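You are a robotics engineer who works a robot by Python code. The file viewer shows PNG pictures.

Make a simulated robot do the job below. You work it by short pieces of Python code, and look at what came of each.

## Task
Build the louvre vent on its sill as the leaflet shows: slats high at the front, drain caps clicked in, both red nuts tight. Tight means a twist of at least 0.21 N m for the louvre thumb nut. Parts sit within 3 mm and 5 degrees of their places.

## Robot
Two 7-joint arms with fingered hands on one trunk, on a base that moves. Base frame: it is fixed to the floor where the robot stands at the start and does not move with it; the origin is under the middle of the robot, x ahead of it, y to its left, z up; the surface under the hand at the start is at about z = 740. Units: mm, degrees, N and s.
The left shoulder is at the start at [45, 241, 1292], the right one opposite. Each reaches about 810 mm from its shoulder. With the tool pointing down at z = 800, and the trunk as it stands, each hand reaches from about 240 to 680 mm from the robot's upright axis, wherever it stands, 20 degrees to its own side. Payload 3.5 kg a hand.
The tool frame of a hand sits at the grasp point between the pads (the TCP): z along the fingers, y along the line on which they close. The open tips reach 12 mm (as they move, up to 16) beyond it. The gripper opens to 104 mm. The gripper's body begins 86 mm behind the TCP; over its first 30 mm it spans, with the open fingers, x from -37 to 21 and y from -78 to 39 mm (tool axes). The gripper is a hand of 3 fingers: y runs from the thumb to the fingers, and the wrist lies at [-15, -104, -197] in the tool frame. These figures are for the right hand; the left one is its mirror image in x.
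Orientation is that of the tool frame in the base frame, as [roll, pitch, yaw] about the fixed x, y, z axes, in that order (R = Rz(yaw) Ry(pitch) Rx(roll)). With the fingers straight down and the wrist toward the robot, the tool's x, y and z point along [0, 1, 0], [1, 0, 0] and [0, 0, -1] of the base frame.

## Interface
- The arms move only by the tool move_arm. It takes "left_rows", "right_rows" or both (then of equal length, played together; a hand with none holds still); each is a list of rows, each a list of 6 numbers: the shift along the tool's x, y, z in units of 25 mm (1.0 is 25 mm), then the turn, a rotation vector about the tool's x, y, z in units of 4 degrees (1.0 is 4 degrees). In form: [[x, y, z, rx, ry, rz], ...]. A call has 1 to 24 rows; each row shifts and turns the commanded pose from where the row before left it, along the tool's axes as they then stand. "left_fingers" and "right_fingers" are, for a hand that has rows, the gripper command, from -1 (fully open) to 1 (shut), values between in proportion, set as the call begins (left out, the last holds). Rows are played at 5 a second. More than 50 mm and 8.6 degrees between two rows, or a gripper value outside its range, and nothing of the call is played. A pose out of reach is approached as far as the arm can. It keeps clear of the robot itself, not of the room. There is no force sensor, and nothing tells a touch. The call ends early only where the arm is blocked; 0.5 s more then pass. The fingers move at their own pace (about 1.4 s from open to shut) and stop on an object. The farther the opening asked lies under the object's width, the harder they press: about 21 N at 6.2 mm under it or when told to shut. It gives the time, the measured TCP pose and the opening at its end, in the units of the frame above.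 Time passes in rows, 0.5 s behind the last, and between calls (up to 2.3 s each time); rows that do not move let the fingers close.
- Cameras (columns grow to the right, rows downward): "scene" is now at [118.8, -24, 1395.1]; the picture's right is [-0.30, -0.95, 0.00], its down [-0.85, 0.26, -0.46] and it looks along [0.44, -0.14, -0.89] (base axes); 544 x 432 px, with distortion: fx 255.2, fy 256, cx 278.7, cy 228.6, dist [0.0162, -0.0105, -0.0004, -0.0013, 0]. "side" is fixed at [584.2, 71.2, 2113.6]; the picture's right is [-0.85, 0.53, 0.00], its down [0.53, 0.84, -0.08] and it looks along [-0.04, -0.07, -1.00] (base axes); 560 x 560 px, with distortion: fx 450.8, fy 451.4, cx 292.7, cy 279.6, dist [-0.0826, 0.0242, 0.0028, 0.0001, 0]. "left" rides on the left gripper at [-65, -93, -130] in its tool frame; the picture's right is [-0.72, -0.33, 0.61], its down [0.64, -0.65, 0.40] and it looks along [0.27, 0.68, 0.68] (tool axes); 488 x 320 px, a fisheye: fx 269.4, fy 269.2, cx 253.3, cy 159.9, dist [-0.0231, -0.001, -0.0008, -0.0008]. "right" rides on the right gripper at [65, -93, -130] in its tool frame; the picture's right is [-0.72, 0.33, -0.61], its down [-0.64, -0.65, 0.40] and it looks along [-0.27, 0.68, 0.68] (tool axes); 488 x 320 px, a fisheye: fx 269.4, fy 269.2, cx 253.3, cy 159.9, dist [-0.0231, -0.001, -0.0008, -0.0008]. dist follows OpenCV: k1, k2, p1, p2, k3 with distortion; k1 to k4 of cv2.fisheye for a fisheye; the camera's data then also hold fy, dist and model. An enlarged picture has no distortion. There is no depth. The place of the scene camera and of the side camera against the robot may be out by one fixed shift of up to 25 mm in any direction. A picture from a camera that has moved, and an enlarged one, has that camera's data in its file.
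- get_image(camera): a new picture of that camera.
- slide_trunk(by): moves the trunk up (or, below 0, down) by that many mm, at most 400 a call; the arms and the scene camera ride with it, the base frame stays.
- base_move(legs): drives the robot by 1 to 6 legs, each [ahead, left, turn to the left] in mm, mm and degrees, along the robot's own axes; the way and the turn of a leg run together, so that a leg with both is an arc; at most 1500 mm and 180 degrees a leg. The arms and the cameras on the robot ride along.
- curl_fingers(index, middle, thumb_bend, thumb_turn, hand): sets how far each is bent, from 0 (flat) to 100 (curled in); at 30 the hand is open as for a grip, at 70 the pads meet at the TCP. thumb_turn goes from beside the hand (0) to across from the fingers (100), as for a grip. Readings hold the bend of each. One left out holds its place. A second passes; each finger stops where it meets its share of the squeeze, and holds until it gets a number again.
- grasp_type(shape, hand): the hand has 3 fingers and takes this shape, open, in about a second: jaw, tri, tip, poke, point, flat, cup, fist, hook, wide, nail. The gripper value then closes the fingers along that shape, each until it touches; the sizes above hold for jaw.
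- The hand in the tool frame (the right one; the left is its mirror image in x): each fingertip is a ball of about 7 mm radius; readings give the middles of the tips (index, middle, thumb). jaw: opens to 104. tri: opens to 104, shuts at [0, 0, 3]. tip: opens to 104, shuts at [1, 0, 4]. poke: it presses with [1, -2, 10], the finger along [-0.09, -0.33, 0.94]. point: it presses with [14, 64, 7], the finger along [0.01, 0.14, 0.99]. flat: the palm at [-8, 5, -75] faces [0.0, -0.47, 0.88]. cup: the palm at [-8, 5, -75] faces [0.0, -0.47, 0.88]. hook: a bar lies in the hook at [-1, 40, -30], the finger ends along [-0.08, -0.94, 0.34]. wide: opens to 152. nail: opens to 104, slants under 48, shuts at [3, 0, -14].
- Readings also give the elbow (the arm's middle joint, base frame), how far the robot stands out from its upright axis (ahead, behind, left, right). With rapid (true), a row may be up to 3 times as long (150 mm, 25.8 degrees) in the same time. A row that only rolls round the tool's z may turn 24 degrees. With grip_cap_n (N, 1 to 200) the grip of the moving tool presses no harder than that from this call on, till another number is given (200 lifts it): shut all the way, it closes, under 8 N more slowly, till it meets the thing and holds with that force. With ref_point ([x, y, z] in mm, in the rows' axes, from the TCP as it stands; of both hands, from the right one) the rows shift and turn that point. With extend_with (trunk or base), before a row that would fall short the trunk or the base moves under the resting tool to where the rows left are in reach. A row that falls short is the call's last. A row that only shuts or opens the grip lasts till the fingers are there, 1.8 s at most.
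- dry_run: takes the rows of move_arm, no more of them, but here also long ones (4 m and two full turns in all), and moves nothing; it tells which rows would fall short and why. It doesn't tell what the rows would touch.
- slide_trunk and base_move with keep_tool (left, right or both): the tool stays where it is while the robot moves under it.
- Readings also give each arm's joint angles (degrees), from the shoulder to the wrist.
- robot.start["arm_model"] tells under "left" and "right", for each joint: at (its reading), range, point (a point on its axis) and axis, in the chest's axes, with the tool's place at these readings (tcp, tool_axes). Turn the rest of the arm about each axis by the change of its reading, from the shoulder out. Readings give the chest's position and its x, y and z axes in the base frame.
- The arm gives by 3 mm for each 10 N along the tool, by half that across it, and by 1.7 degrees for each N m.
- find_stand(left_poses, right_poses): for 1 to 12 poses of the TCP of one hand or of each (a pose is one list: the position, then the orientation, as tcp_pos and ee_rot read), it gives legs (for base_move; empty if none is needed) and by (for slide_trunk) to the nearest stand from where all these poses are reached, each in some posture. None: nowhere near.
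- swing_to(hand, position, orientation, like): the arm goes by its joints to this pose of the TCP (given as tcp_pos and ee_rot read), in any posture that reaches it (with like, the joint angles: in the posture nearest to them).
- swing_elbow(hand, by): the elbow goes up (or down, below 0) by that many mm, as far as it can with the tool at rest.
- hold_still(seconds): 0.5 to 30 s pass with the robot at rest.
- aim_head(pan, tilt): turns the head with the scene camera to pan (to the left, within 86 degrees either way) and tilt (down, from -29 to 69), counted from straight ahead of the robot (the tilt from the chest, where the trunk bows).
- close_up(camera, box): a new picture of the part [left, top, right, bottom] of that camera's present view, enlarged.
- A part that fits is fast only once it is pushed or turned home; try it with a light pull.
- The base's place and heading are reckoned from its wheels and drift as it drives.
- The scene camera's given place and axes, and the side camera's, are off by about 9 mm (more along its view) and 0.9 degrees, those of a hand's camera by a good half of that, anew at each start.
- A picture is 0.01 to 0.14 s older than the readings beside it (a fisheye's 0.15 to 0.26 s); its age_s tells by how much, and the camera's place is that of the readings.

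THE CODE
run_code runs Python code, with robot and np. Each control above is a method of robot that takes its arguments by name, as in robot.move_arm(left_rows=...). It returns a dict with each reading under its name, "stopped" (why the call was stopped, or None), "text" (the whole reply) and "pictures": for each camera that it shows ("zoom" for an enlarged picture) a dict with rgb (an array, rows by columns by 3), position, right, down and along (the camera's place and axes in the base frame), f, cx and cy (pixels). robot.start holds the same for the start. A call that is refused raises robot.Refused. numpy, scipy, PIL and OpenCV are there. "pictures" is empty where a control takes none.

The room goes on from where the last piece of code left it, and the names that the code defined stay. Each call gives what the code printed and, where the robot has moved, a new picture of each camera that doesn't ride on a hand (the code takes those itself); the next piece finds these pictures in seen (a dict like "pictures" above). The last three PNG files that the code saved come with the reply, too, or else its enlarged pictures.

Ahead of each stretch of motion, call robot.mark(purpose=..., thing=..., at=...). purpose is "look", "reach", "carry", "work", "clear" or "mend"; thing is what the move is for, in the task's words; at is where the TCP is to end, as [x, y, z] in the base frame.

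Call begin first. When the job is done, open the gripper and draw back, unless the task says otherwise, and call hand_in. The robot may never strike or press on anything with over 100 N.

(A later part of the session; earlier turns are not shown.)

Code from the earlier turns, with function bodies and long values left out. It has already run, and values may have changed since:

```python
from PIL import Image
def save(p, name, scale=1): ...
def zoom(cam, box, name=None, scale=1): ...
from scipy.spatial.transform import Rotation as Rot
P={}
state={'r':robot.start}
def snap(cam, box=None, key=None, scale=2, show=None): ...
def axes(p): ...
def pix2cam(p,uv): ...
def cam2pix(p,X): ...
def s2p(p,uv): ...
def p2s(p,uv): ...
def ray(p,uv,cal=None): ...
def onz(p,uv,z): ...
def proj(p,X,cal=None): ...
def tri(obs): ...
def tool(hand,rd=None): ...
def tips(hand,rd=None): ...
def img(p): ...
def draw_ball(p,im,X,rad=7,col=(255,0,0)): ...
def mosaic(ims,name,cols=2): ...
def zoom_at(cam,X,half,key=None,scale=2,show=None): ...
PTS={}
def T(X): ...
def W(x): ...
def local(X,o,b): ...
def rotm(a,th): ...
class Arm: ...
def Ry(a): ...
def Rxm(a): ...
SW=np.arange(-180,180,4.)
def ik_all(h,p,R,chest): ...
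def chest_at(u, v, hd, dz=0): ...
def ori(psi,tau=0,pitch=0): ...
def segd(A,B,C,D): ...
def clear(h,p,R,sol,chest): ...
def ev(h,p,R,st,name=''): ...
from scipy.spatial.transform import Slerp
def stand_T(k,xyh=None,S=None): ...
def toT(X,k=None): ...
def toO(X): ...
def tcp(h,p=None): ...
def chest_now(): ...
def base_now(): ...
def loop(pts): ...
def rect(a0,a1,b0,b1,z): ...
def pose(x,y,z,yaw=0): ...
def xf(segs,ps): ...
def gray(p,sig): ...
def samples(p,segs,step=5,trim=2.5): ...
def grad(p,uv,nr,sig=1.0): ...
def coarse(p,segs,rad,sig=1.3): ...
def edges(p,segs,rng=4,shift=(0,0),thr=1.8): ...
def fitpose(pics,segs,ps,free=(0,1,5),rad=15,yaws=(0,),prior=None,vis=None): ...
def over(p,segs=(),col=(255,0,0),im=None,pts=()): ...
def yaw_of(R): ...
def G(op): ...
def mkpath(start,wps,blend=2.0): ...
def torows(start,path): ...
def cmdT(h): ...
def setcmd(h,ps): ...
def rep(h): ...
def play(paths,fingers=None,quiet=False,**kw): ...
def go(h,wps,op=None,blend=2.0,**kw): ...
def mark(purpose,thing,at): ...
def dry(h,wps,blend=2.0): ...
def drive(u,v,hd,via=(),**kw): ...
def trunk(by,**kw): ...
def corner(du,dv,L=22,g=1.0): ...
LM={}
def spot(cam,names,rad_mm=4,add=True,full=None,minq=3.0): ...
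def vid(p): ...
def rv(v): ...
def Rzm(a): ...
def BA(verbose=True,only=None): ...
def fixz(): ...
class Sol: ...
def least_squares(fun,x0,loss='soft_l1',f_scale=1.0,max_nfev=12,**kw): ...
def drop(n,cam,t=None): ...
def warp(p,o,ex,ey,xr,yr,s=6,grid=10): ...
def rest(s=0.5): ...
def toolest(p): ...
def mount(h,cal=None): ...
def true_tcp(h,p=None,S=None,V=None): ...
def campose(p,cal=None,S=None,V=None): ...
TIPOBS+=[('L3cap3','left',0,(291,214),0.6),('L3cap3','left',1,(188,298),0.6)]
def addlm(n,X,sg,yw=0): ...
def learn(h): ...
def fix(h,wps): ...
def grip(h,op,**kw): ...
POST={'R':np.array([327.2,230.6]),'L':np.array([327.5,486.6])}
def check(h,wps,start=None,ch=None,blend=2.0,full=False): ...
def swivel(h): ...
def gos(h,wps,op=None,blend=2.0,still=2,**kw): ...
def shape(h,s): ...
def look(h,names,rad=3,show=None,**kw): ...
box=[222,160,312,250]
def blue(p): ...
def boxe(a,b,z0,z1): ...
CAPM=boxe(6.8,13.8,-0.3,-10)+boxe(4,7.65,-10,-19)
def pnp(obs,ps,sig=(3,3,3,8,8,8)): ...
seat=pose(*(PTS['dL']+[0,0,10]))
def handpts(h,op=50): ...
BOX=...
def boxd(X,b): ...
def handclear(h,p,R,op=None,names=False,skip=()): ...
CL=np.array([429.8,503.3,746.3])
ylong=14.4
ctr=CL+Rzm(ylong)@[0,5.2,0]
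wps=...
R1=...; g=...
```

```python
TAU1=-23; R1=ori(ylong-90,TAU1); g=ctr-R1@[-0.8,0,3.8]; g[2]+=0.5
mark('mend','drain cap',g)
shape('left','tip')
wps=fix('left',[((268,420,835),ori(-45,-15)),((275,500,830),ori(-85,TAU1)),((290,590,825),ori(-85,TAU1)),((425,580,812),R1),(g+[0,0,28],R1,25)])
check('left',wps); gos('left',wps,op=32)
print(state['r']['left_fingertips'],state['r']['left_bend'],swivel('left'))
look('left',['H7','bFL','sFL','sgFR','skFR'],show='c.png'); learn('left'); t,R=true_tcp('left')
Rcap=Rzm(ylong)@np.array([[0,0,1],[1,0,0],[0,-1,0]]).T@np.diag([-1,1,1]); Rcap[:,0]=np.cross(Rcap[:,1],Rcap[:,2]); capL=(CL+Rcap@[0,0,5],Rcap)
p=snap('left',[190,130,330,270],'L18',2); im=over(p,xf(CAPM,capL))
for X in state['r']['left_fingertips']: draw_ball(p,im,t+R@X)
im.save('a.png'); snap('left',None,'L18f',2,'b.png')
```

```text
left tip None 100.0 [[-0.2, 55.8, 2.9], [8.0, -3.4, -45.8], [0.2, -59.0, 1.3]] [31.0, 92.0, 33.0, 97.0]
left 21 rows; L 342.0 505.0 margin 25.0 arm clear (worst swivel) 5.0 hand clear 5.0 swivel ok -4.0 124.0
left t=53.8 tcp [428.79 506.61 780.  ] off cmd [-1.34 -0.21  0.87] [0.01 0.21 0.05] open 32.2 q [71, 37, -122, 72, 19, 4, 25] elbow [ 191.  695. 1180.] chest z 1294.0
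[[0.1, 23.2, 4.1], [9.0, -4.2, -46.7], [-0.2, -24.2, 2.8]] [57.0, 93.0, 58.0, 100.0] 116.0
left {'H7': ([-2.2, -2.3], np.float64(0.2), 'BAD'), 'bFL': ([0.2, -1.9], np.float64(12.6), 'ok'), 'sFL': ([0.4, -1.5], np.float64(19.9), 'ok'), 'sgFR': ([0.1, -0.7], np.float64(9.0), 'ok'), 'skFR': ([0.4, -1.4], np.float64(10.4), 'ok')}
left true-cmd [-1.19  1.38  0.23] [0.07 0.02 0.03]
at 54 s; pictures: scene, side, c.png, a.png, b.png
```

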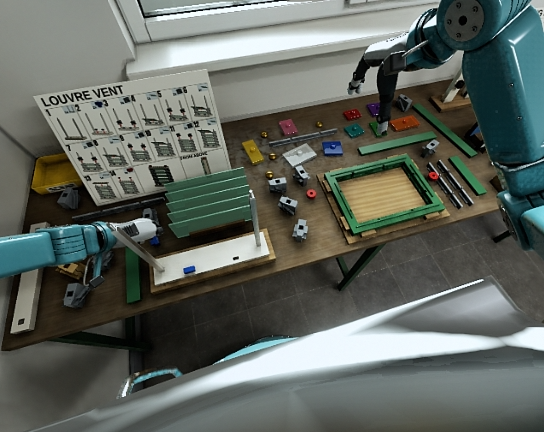

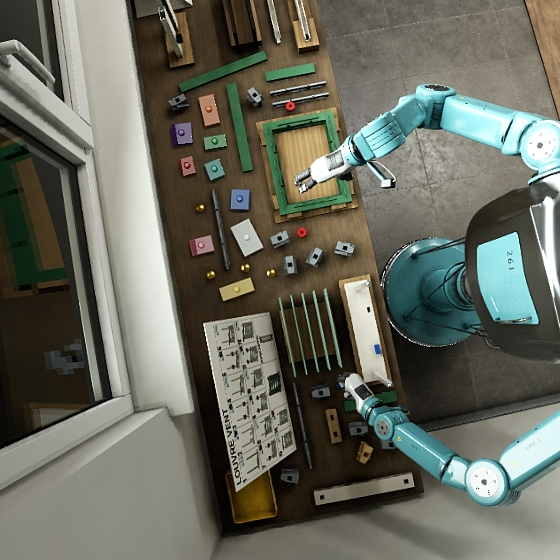

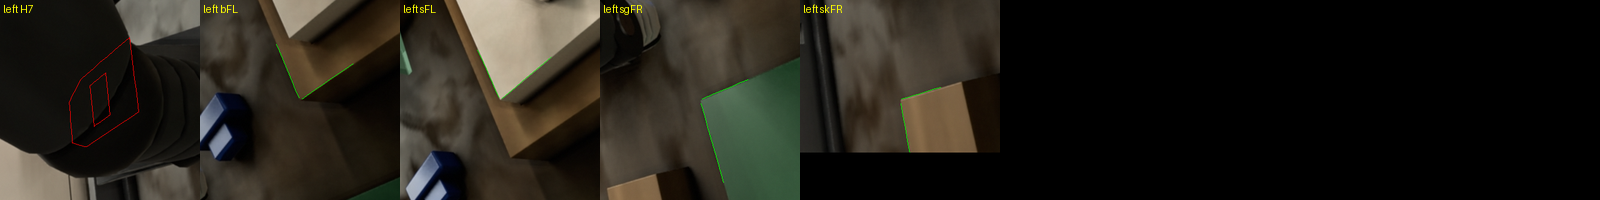

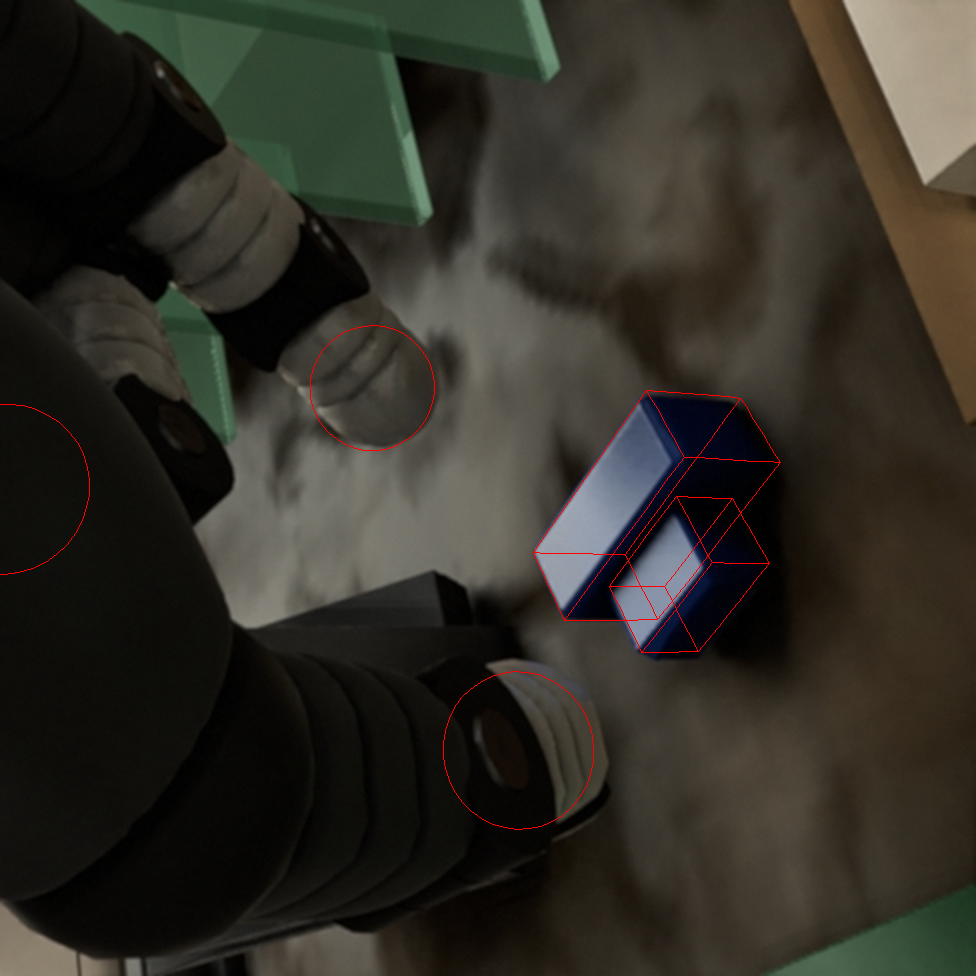

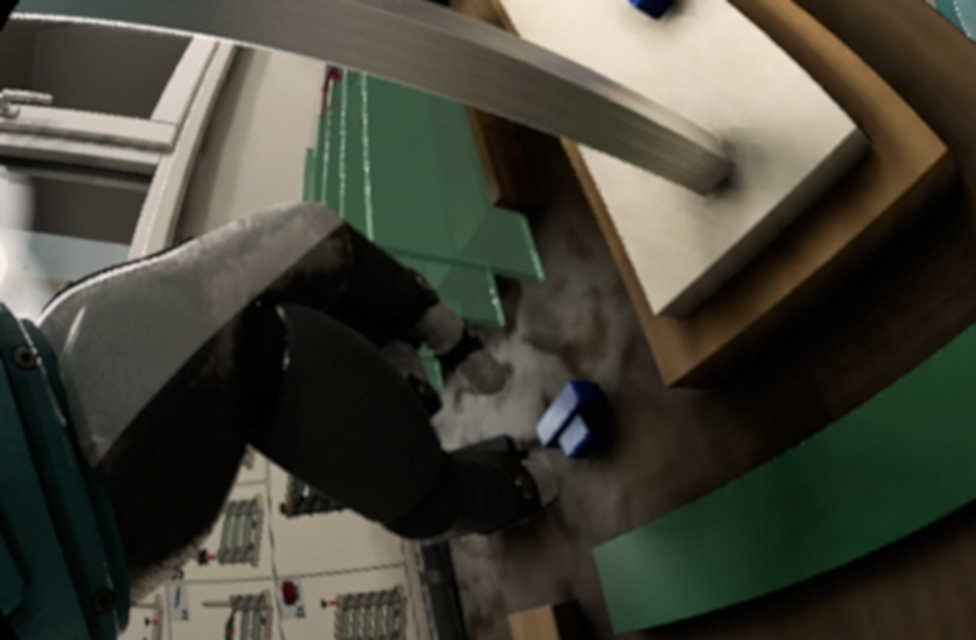

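```python
R1=ori(ylong-90,TAU1,3.5); g=ctr-R1@[0,-0.3,3.5]; g[2]+=1.0; print(g)
gos('left',fix('left',[(g+[0,0,12],R1,14),(g,R1,7)]),blend=1,still=1)
look('left',['bFL','sFL','sgFR','skFR']); t,R=true_tcp('left'); print(t,t+np.array(state['r']['left_fingertips'])@R.T)
box=[212,150,312,250]; p=snap('left',box,'L19',2); i1=over(p,xf(CAPM,capL))
grip('left',0,grip_cap_n=5); p=snap('left',box,'L20',2); i2=over(p,xf(CAPM,capL))
c0,Rc=cmdT('left'); gos('left',[(c0+[0,0,8],Rc,4)],blend=1,still=1); snap('left',box,'L21',2); print(state['r']['left_fingertips'])
zoom_at('scene',CL,23,'C21',1)
mosaic([i.resize((640,640),Image.LANCZOS) for i in(i1,i2,img('L21'))]+[img('C21')],'a.png')
```

```text
[427.21 507.9  750.53]
left t=55.3 tcp [426.97 506.35 753.2 ] off cmd [-1.43 -0.16  2.89] [ 0.36  0.37 -0.15] open 33.4 q [63, 35, -116, 63, 18, 10, 22] elbow [ 181.  688. 1149.] chest z 1294.1
left {'bFL': ([-0.1, -1.2], np.float64(13.2), 'ok'), 'sFL': ([-0.1, -0.6], np.float64(24.7), 'ok'), 'sgFR': ([-0.8, 0.3], np.float64(7.3), 'ok')}
[427.21 506.93 752.84] [[434.55 484.68 750.34]
 [416.02 510.98 799.08]
 [423.54 530.67 748.82]]
left t=56.6 tcp [427.94 507.46 753.5 ] off cmd [-0.46  0.95  3.19] [ 0.14 -0.21 -0.  ] open 16.1 q [63, 36, -115, 63, 18, 10, 22] elbow [ 177.  689. 1145.] chest z 1294.0
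left t=57.6 tcp [427.71 508.66 758.6 ] off cmd [-0.69  2.14  0.29] [-0.23  0.1  -0.12] open 14.6 q [64, 36, -116, 64, 18, 10, 22] elbow [ 179.  693. 1153.] chest z 1293.3
[[-1.2, 11.4, 4.3], [8.3, -3.4, -54.7], [1.7, -19.6, 2.9]]
at 58 s; pictures: scene, side, a.png
```

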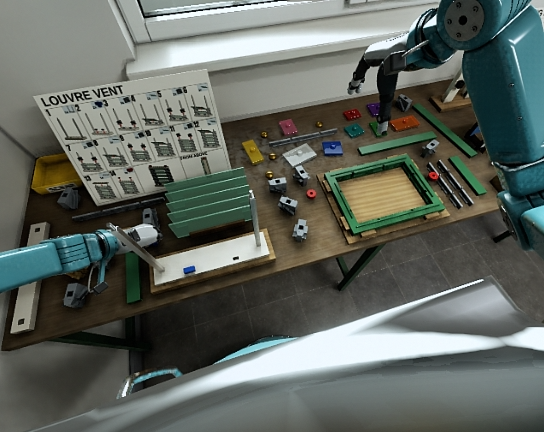

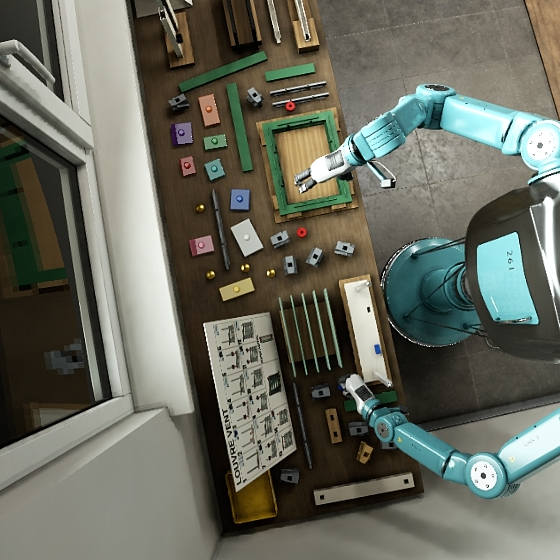

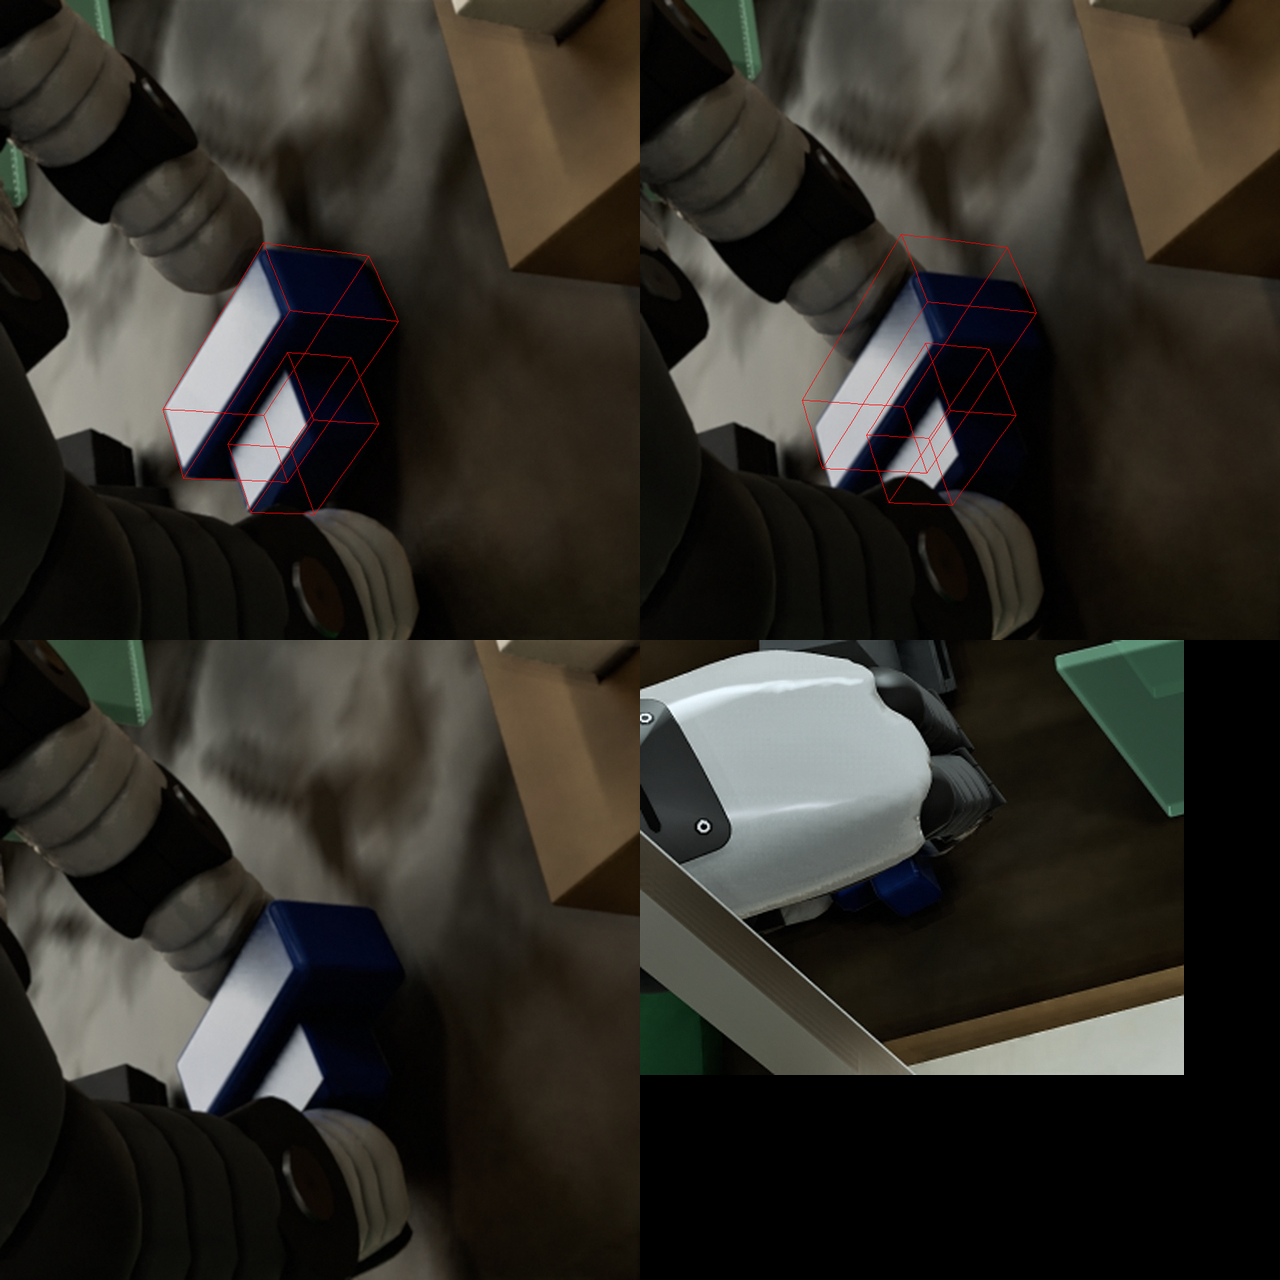

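```python
state['op']=15
c0,Rc=cmdT('left'); Rp=ori(-90,TAU1,3.5); pl=np.array([313,366,752.9+769.2-739.3+0.3])
wps=[(c0+[0,4,25],Rc,14)]+fix('left',[((425,585,805),ori(-80,TAU1,3.5)),((292,592,810),Rp),((290,480,810),Rp),((296,385,810),Rp,35),(pl+[0,0,14],Rp,25)])
check('left',wps,full=False); mark('mend','drain cap',pl)
go('left',wps)
snap('left',box,'L22',2); print(state['r']['left_fingertips'])
img('L22').resize((640,640)).save('a.png')
```

```text
left 15 rows; L 405.0 519.0 margin 41.0 arm clear (worst swivel) 19.0 hand clear 13.0 swivel ok -8.0 108.0
left t=61.0 tcp [314.18 365.47 796.8 ] off cmd [-0.01  0.85 -0.07] [0.07 0.18 0.2 ] open 13.9 q [63, 36, -113, 96, 12, -14, 17] elbow [ 179.  689. 1148.] chest z 1293.3
[[-1.2, 11.4, 4.3], [8.0, -3.1, -52.0], [1.9, -20.9, 3.4]]
at 61 s; pictures: scene, side, a.png
```

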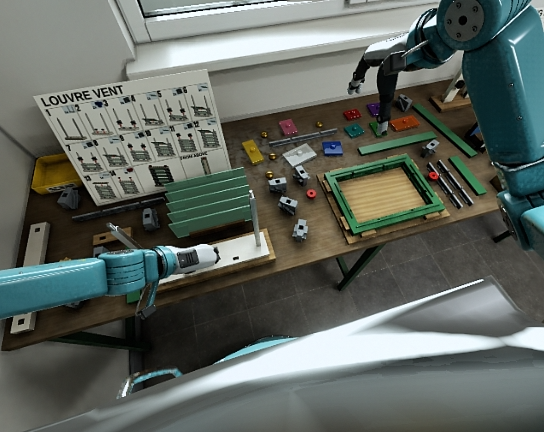

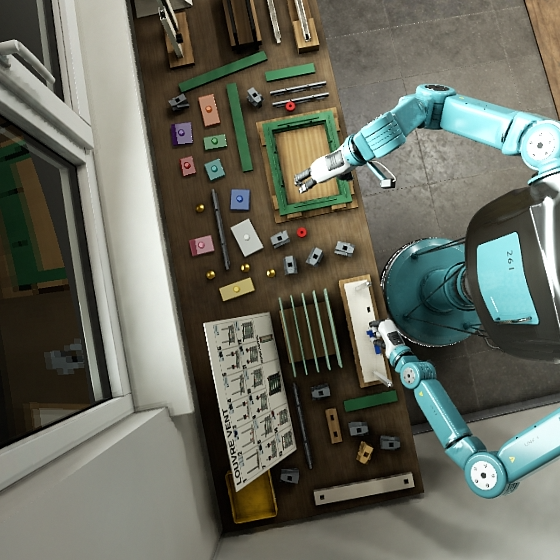

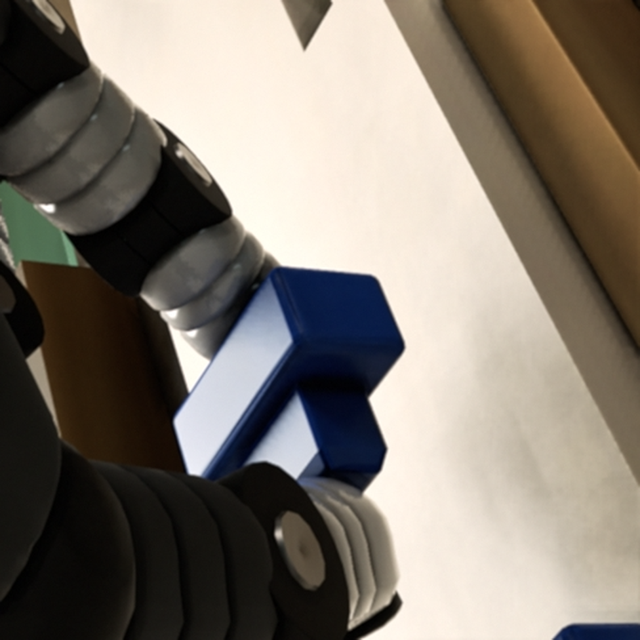

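```python
go('left',fix('left',[(pl,Rp,7)]),blend=1)
grip('left',30,quiet=True)
mark('clear','drain cap',(262,520,835))
go('left',fix('left',[(pl+[0,0,22],Rp,15),((280,385,825),Rp),((262,520,835),ori(-75,-15))]))
shape('right','tip')
p=zoom_at('side',(313,366,780),30,'S23',2); zoom_at('scene',(313,366,780),23,'C23',2); zoom_at('left',(313,366,780),30,'L23',2)
look('left',['dR','sNR','bNR','sFR']); look('scene',['dR','H1','H8','H7'])
Rcap=np.array([[0,0,1],[1,0,0],[0,-1,0.]]).T; Rcap[:,0]=np.cross(Rcap[:,1],Rcap[:,2])
ps,e,c=fitpose(['S23','C23'],[CAPM[i] for i in range(24) if min((Rcap@CAPM[i][0])[2],(Rcap@CAPM[i][1])[2])>0],(np.array([314,360,776.2]),Rcap),yaws=(-6,-3,0,3,6),rad=40); print(ps[0],ps[1]@[0,1,0],e,c)
mosaic([over(k,xf(CAPM,ps)).resize((640,int(640*img(k).height/img(k).width)),Image.LANCZOS) for k in('S23','C23','L23')],'a.png')
```

```text
left t=61.8 tcp [312.81 364.   782.7 ] off cmd [-1.38 -0.62 -0.17] [-0.02  0.18  0.06] open 13.9 q [60, 35, -112, 93, 11, -12, 17] elbow [ 173.  686. 1139.] chest z 1293.3
left t=65.4 tcp [262.72 520.67 834.8 ] off cmd [-0.48  2.05  0.03] [-0.16  0.17  0.13] open 27.3 q [73, 63, -123, 114, 18, -14, 19] elbow [ 102.  792. 1221.] chest z 1293.0
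right tip None 103.3 [[0.6, 58.3, 2.3], [-9.3, -3.1, -45.3], [-0.3, -58.8, 1.7]] [31.0, 92.0, 30.0, 97.0]
left {'dR': ([0.1, 1.4], np.float64(29.0), 'ok'), 'sNR': ([-0.0, 1.7], np.float64(16.0), 'ok'), 'bNR': ([0.4, -0.4], np.float64(13.1), 'ok'), 'sFR': ([-0.2, 0.8], np.float64(31.2), 'ok')}
scene {'dR': ([0.4, 0.0], np.float64(41.9), 'ok'), 'H1': ([0.3, 0.1], np.float64(21.9), 'ok'), 'H8': ([0.3, 0.3], np.float64(15.2), 'ok'), 'H7': ([0.3, 0.3], np.float64(17.3), 'ok')}
[313.96 358.01 776.2 ] [ 1.   -0.06  0.  ] 0.27426150371554603 139
at 66 s; pictures: scene, side, a.png
```

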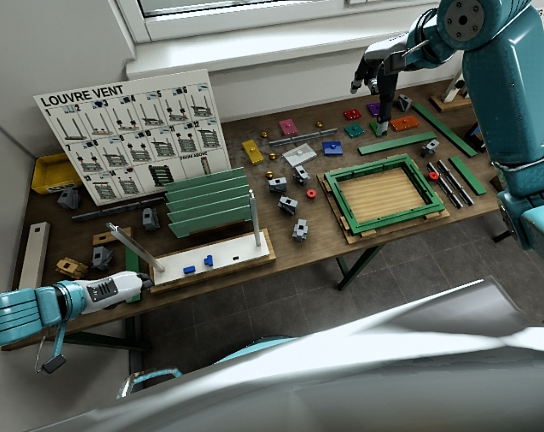

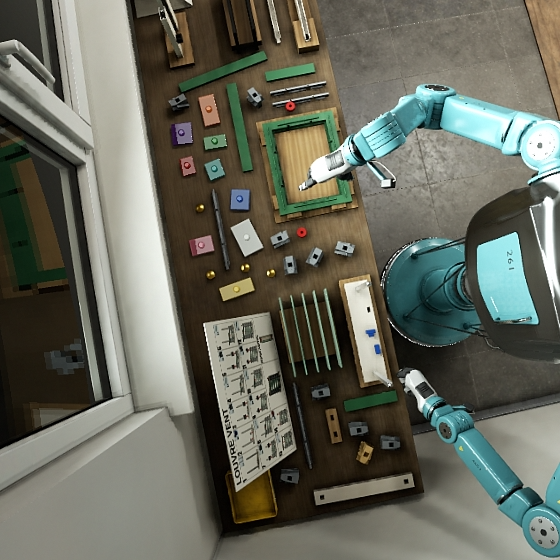

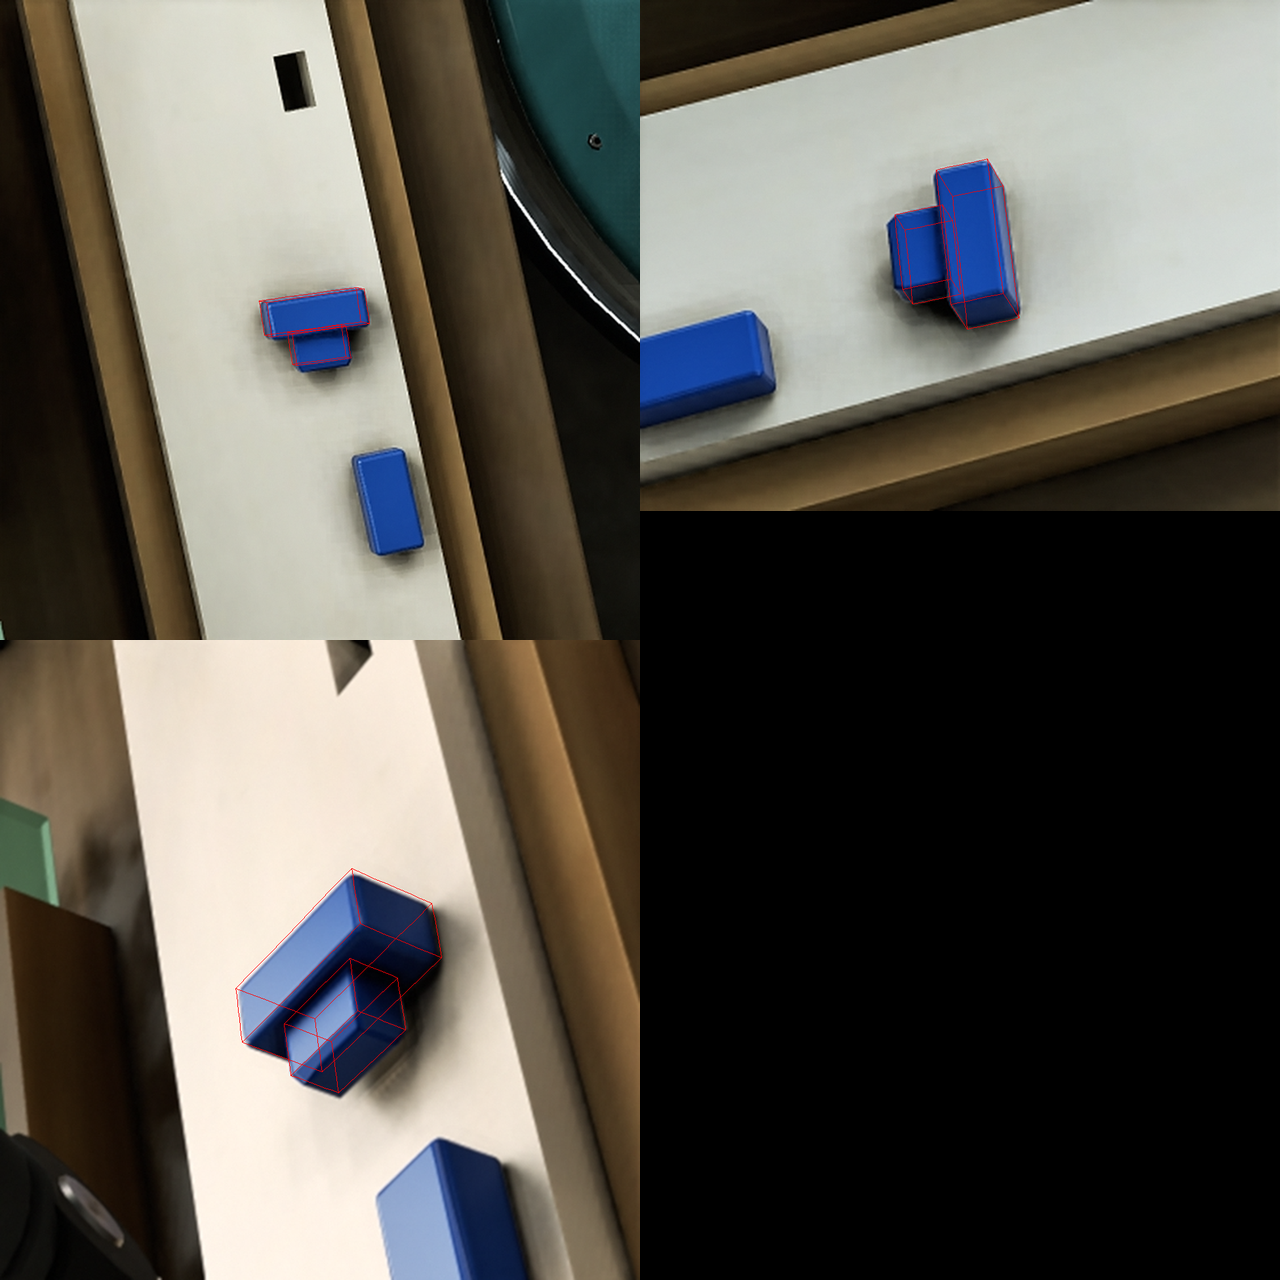

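```python
capL=ps; ycap=np.degrees(np.arctan2(*(ps[1]@[0,1,0])[[1,0]])); hc=ps[0]+ps[1]@[0,0,-5]; print(ycap,hc)
R2=ori(ycap,-35); g=hc+[0,0,1.6]-R2@[0,0,3.5]; state['op']=42
print(cmdT('right')[0],swivel('right'))
wps=[((300,70,990),ori(-10,-20)),((243,170,880),ori(-5,-35)),((245,340,835),R2),(g+[0,0,28],R2,25)]
check('right',wps); mark('mend','drain cap',g)
gos('right',wps,op=42)
print(state['r']['right_fingertips'],swivel('right'))
addlm('cL',PTS['dL']+[0,0.3,10],rect(-6.5,6.5,-13.5,13.5,0))
look('right',['dR','sNL','bNL','sFL','sNR','H7','sgNL'],rad=5,show='c.png'); learn('right'); t,R=true_tcp('right')
p=snap('right',[165,130,305,270],'R24',2); im=over(p,xf(CAPM,capL))
for X in state['r']['right_fingertips']: draw_ball(p,im,t+R@X)
im.save('a.png')
```

```text
-3.658487554956028 [314.27 363.   776.2 ]
[ 393.08  -16.83 1093.7 ] 36.0
right 16 rows; L 259.0 450.0 margin 5.0 arm clear (worst swivel) -25.0 hand clear 26.0 swivel ok 12.0 104.0
right t=70.1 tcp [314.58 360.5  809.  ] off cmd [ 0.44 -0.5   0.33] [ 0.11  0.16 -0.1 ] open 42.1 q [6, 3, -42, 90, -6, -42, 62] elbow [ -5.  56. 990.] chest z 1293.4
[[0.3, 27.9, 4.2], [-9.2, -4.1, -47.1], [0.3, -29.4, 2.6]] 20.0
right {'dR': ([0.4, -0.2], np.float64(0.5), 'BAD'), 'sNL': ([0.9, -0.6], np.float64(21.0), 'ok'), 'bNL': ([0.3, -0.6], np.float64(13.5), 'ok'), 'sFL': ([4.9, -0.7], np.float64(1.0), 'BAD'), 'sNR': ([-3.0, 2.9], np.float64(1.6), 'BAD'), 'H7': ([-0.2, -0.8], np.float64(14.4), 'ok'), 'sgNL': ([-1.0, -1.1], np.float64(7.0), 'ok')}
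right true-cmd [-0.51  0.65  0.26] [ 0.17  0.08 -0.19]
at 70 s; pictures: scene, side, c.png, a.png
```

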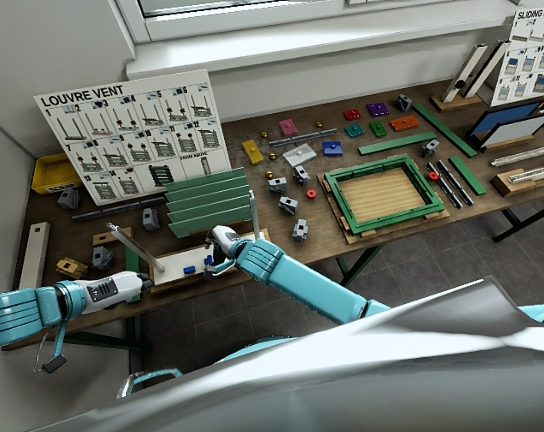

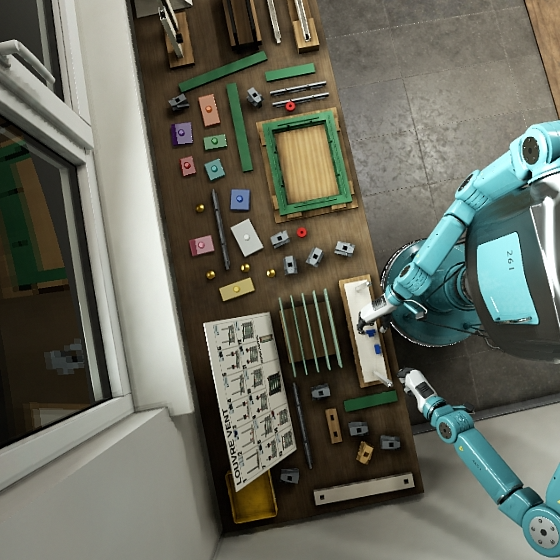

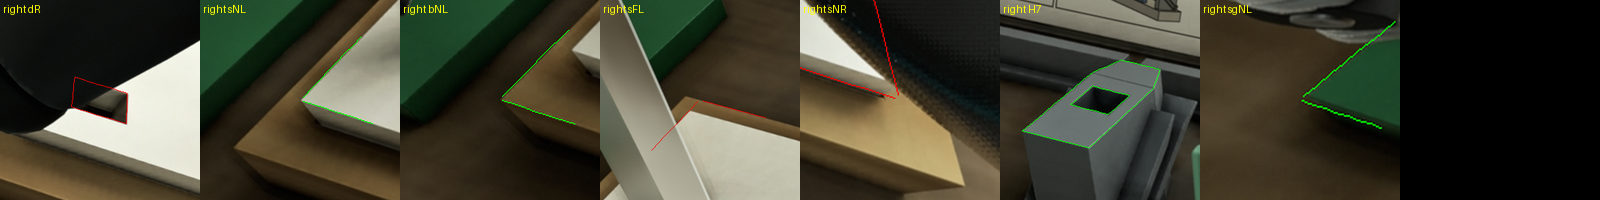

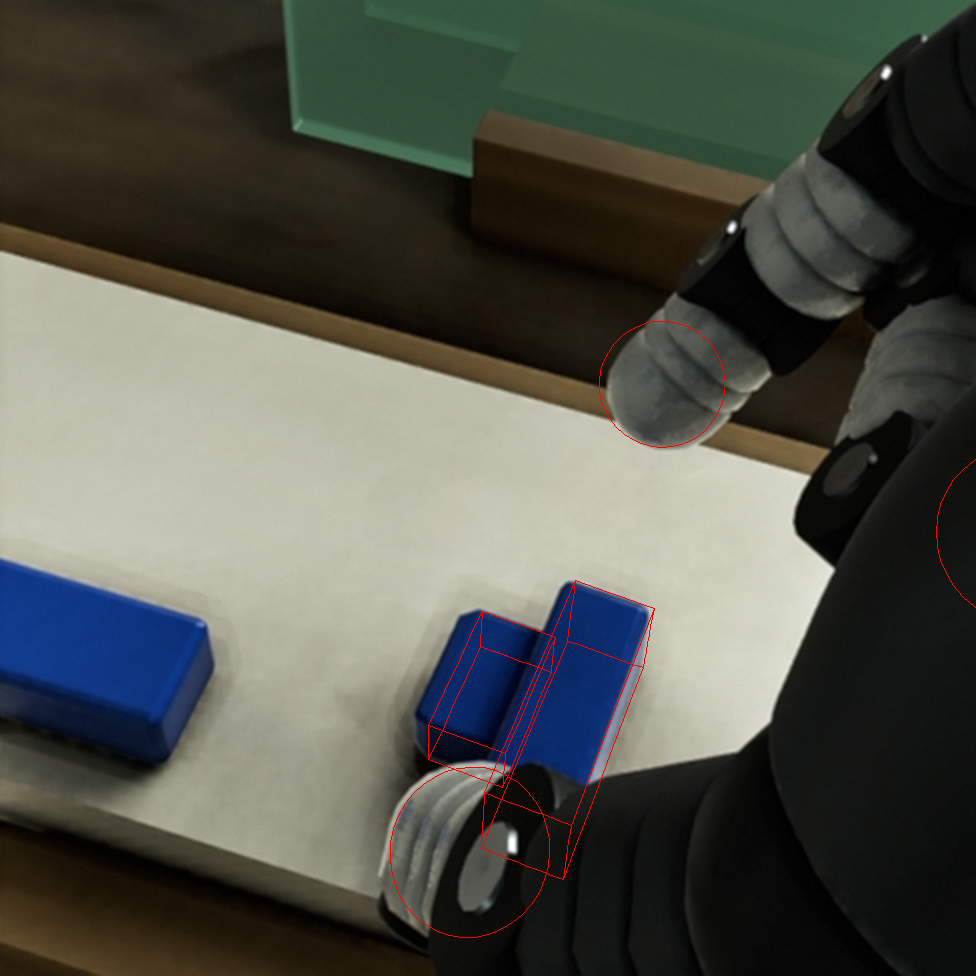

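```python
TIPOBS+=[('R24','right',0,(669,386),0.6),('L18','left',0,(377,386),0.6)]
g=hc+[0,0,2.0]-R2@[0.3,-0.3,3.4]; print(g)
gos('right',fix('right',[(g+[0,0,12],R2,14),(g,R2,7)]),blend=1,still=0)
grip('right',0,grip_cap_n=5); print(state['r']['right_fingertips'])
boxR=[182,150,292,260]; p=snap('right',boxR,'R25',2); i1=over(p,xf(CAPM,capL)); zoom_at('left',hc,25,'L25',2)
c0,Rc=cmdT('right'); gos('right',[(c0+[0,0,10],Rc,5)],blend=1,still=1); snap('right',boxR,'R26',2); zoom_at('left',hc,25,'L26',2); print(state['r']['right_fingertips'])
mosaic([i.resize((640,640),Image.LANCZOS) for i in(i1,img('R26'),over('L25',xf(CAPM,capL)),img('L26'))],'a.png')
```

```text
[314.43 360.79 780.81]
right t=71.3 tcp [314.1  359.78 782.4 ] off cmd [-0.84 -0.35  1.85] [ 0.28  0.15 -0.25] open 42.1 q [6, 2, -41, 84, -7, -36, 62] elbow [ -3.  63. 992.] chest z 1293.4
right t=73.0 tcp [313.53 359.89 782.2 ] off cmd [-1.41 -0.25  1.65] [ 0.28  0.15 -0.25] open 25.9 q [6, 2, -41, 84, -7, -36, 62] elbow [ -3.  63. 992.] chest z 1293.4
[[-0.5, 19.2, 3.3], [-9.3, -2.8, -52.9], [0.5, -19.8, 2.6]]
right t=74.0 tcp [313.72 359.96 790.6 ] off cmd [-1.23 -0.18  0.05] [ 0.19  0.32 -0.34] open 24.7 q [6, 2, -41, 86, -7, -38, 62] elbow [ -6.  63. 994.] chest z 1293.4
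[[-0.1, 20.3, 3.4], [-8.7, -2.8, -54.3], [0.5, -19.8, 2.6]]
at 74 s; pictures: scene, side, a.png
```

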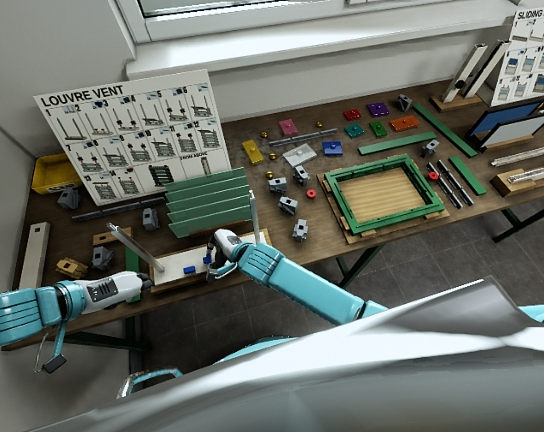

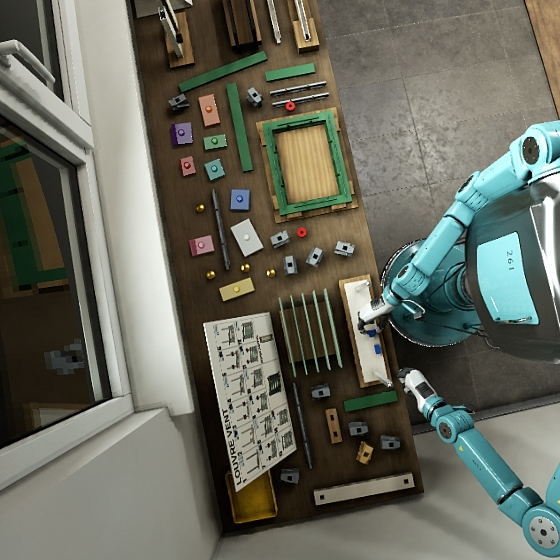

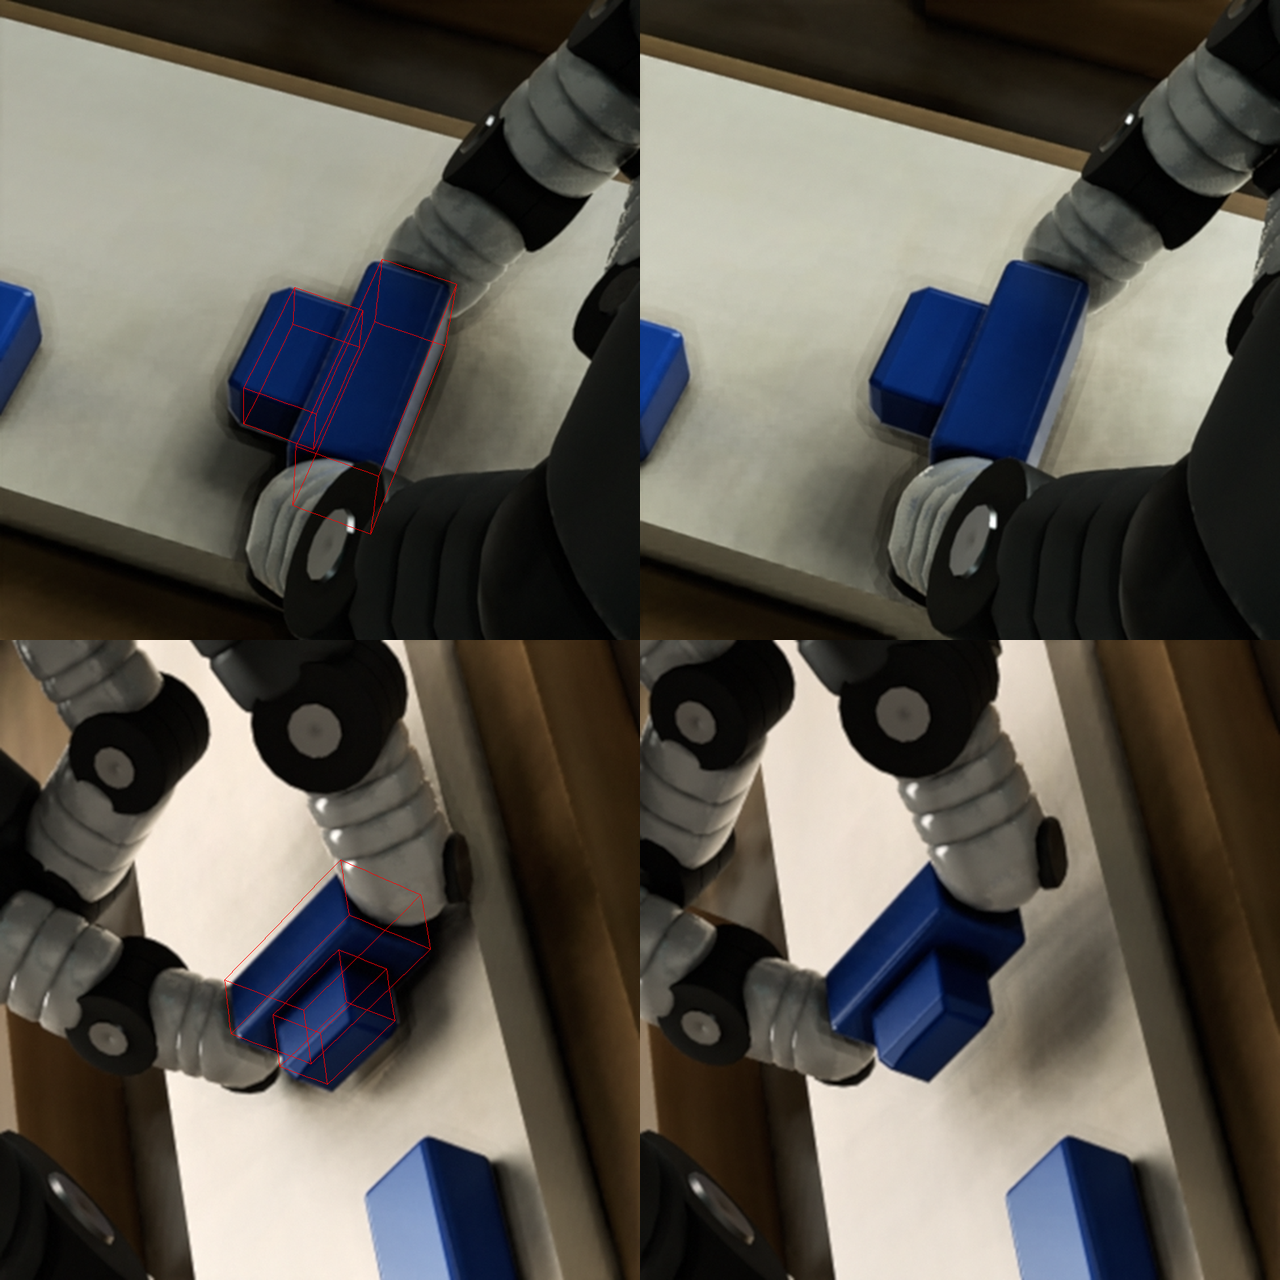

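```python
def inv(ps): return -ps[1].T@ps[0],ps[1].T
def mul(a,b): return a[0]+a[1]@b[0],a[1]@b[1]
tg=true_tcp('right',P['R25']); held=mul(inv(tg),(capL[0]+[0,0.6,0],capL[1])); print(held)
want=(PTS['dR']+[0,0,21+9],np.eye(3)); tp=mul(want,inv(held)); print(tp, np.degrees(Rot.from_matrix(tp[1]@ori(90,55).T).as_rotvec()))
state['op']=25; c0,Rc=cmdT('right'); Rm=Slerp([0,1],Rot.from_matrix([Rc,tp[1]]))(0.75).as_matrix()
wps=[(c0+[-2,0,14],Rc,14)]+fix('right',[((303,335,815),Rm),(tp[0],tp[1],25)])
check('right',wps); dry('right',wps)
```

```text
(array([-4.96,  0.64,  4.  ]), array([[-0.57,  0.  , -0.82],
       [ 0.  ,  1.  ,  0.  ],
       [ 0.82, -0.  , -0.57]]))
(array([298.86, 298.  , 797.51]), array([[-0.57,  0.  ,  0.82],
       [ 0.  ,  1.  , -0.  ],
       [-0.82,  0.  , -0.57]])) [ 0.07  0.09 -0.1 ]
right 18 rows; L 433.0 461.0 margin 40.0 arm clear (worst swivel) -27.0 hand clear 34.0 swivel ok 12.0 124.0
18 rows: every row is in reach
right fingertips at the last pose, as now bent (base frame): [[391.0, 189.0, 796.0], [344.0, 182.0, 837.0], [377.0, 152.0, 796.0]]
at 74 s; pictures: scene, side
```

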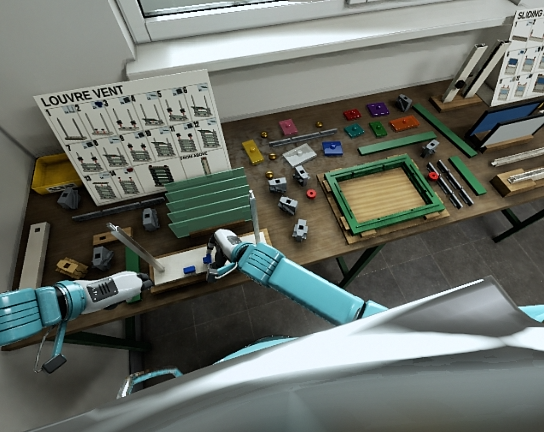

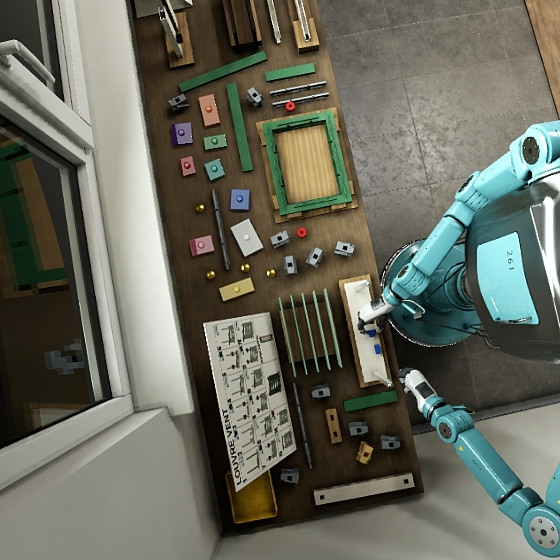

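```python
mark('carry','drain cap',tp[0]); gos('right',wps); print(swivel('right'))
look('left',['sNR','bNR','sFR','cL']); look('right',['sNL','bNL','sFL','cL','bFL']); look('scene',['H1','H8','H7','cL','sNL'])
t,R=true_tcp('right'); ps=mul((t,R),held); print(ps[0]); hole=xf(LM['dR'][0],pose(*PTS['dR']))
X=PTS['dR']+[0,0,14]; zoom_at('left',X,23,'L27',2); zoom_at('right',X,45,'R27',2); zoom_at('scene',X,20,'C27',2); zoom_at('side',X,20,'S27',2)
def show(keys,red=(),green=(),name='a.png',w=640,cols=2,pts=()):
    ims=[]
    for k in keys:
        im=over(k,green,(0,255,0),over(k,red,pts=pts)); ims.append(im.resize((w,int(w*im.height/im.width)),Image.LANCZOS))
    mosaic(ims,name,cols)
show(['L27','R27','C27','S27'],xf(CAPM,ps),hole,w=720)
```

```text
right t=78.1 tcp [298.2  298.16 798.  ] off cmd [-1.16  0.81  0.75] [-0.07  0.08 -0.31] open 24.7 q [25, 26, -82, 95, -40, -32, 10] elbow [  65.  -52. 1026.] chest z 1293.3
64.0
left {'sNR': ([4.8, -7.0], np.float64(0.3), 'BAD'), 'bNR': ([0.4, 1.2], np.float64(0.9), 'BAD'), 'sFR': ([-0.2, 1.1], np.float64(1.2), 'BAD'), 'cL': ([0.8, -0.3], np.float64(9.3), 'ok')}
right {'sNL': ([3.8, 5.1], np.float64(19.9), 'ok'), 'bNL': ([3.8, 6.7], np.float64(6.3), 'ok'), 'sFL': ([-0.4, -6.8], np.float64(17.3), 'ok'), 'cL': ([8.7, 10.3], np.float64(14.2), 'ok'), 'bFL': ([13.0, 21.6], np.float64(3.6), 'ok')}
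scene {'H1': ([0.1, 0.3], np.float64(23.0), 'ok'), 'H8': ([0.3, 0.4], np.float64(15.4), 'ok'), 'H7': ([0.2, 0.3], np.float64(16.9), 'ok'), 'cL': ([0.9, 0.5], np.float64(10.7), 'ok'), 'sNL': ([0.9, 0.1], np.float64(27.9), 'ok')}
[302.81 298.86 798.45]
at 78 s; pictures: scene, side, a.png
```

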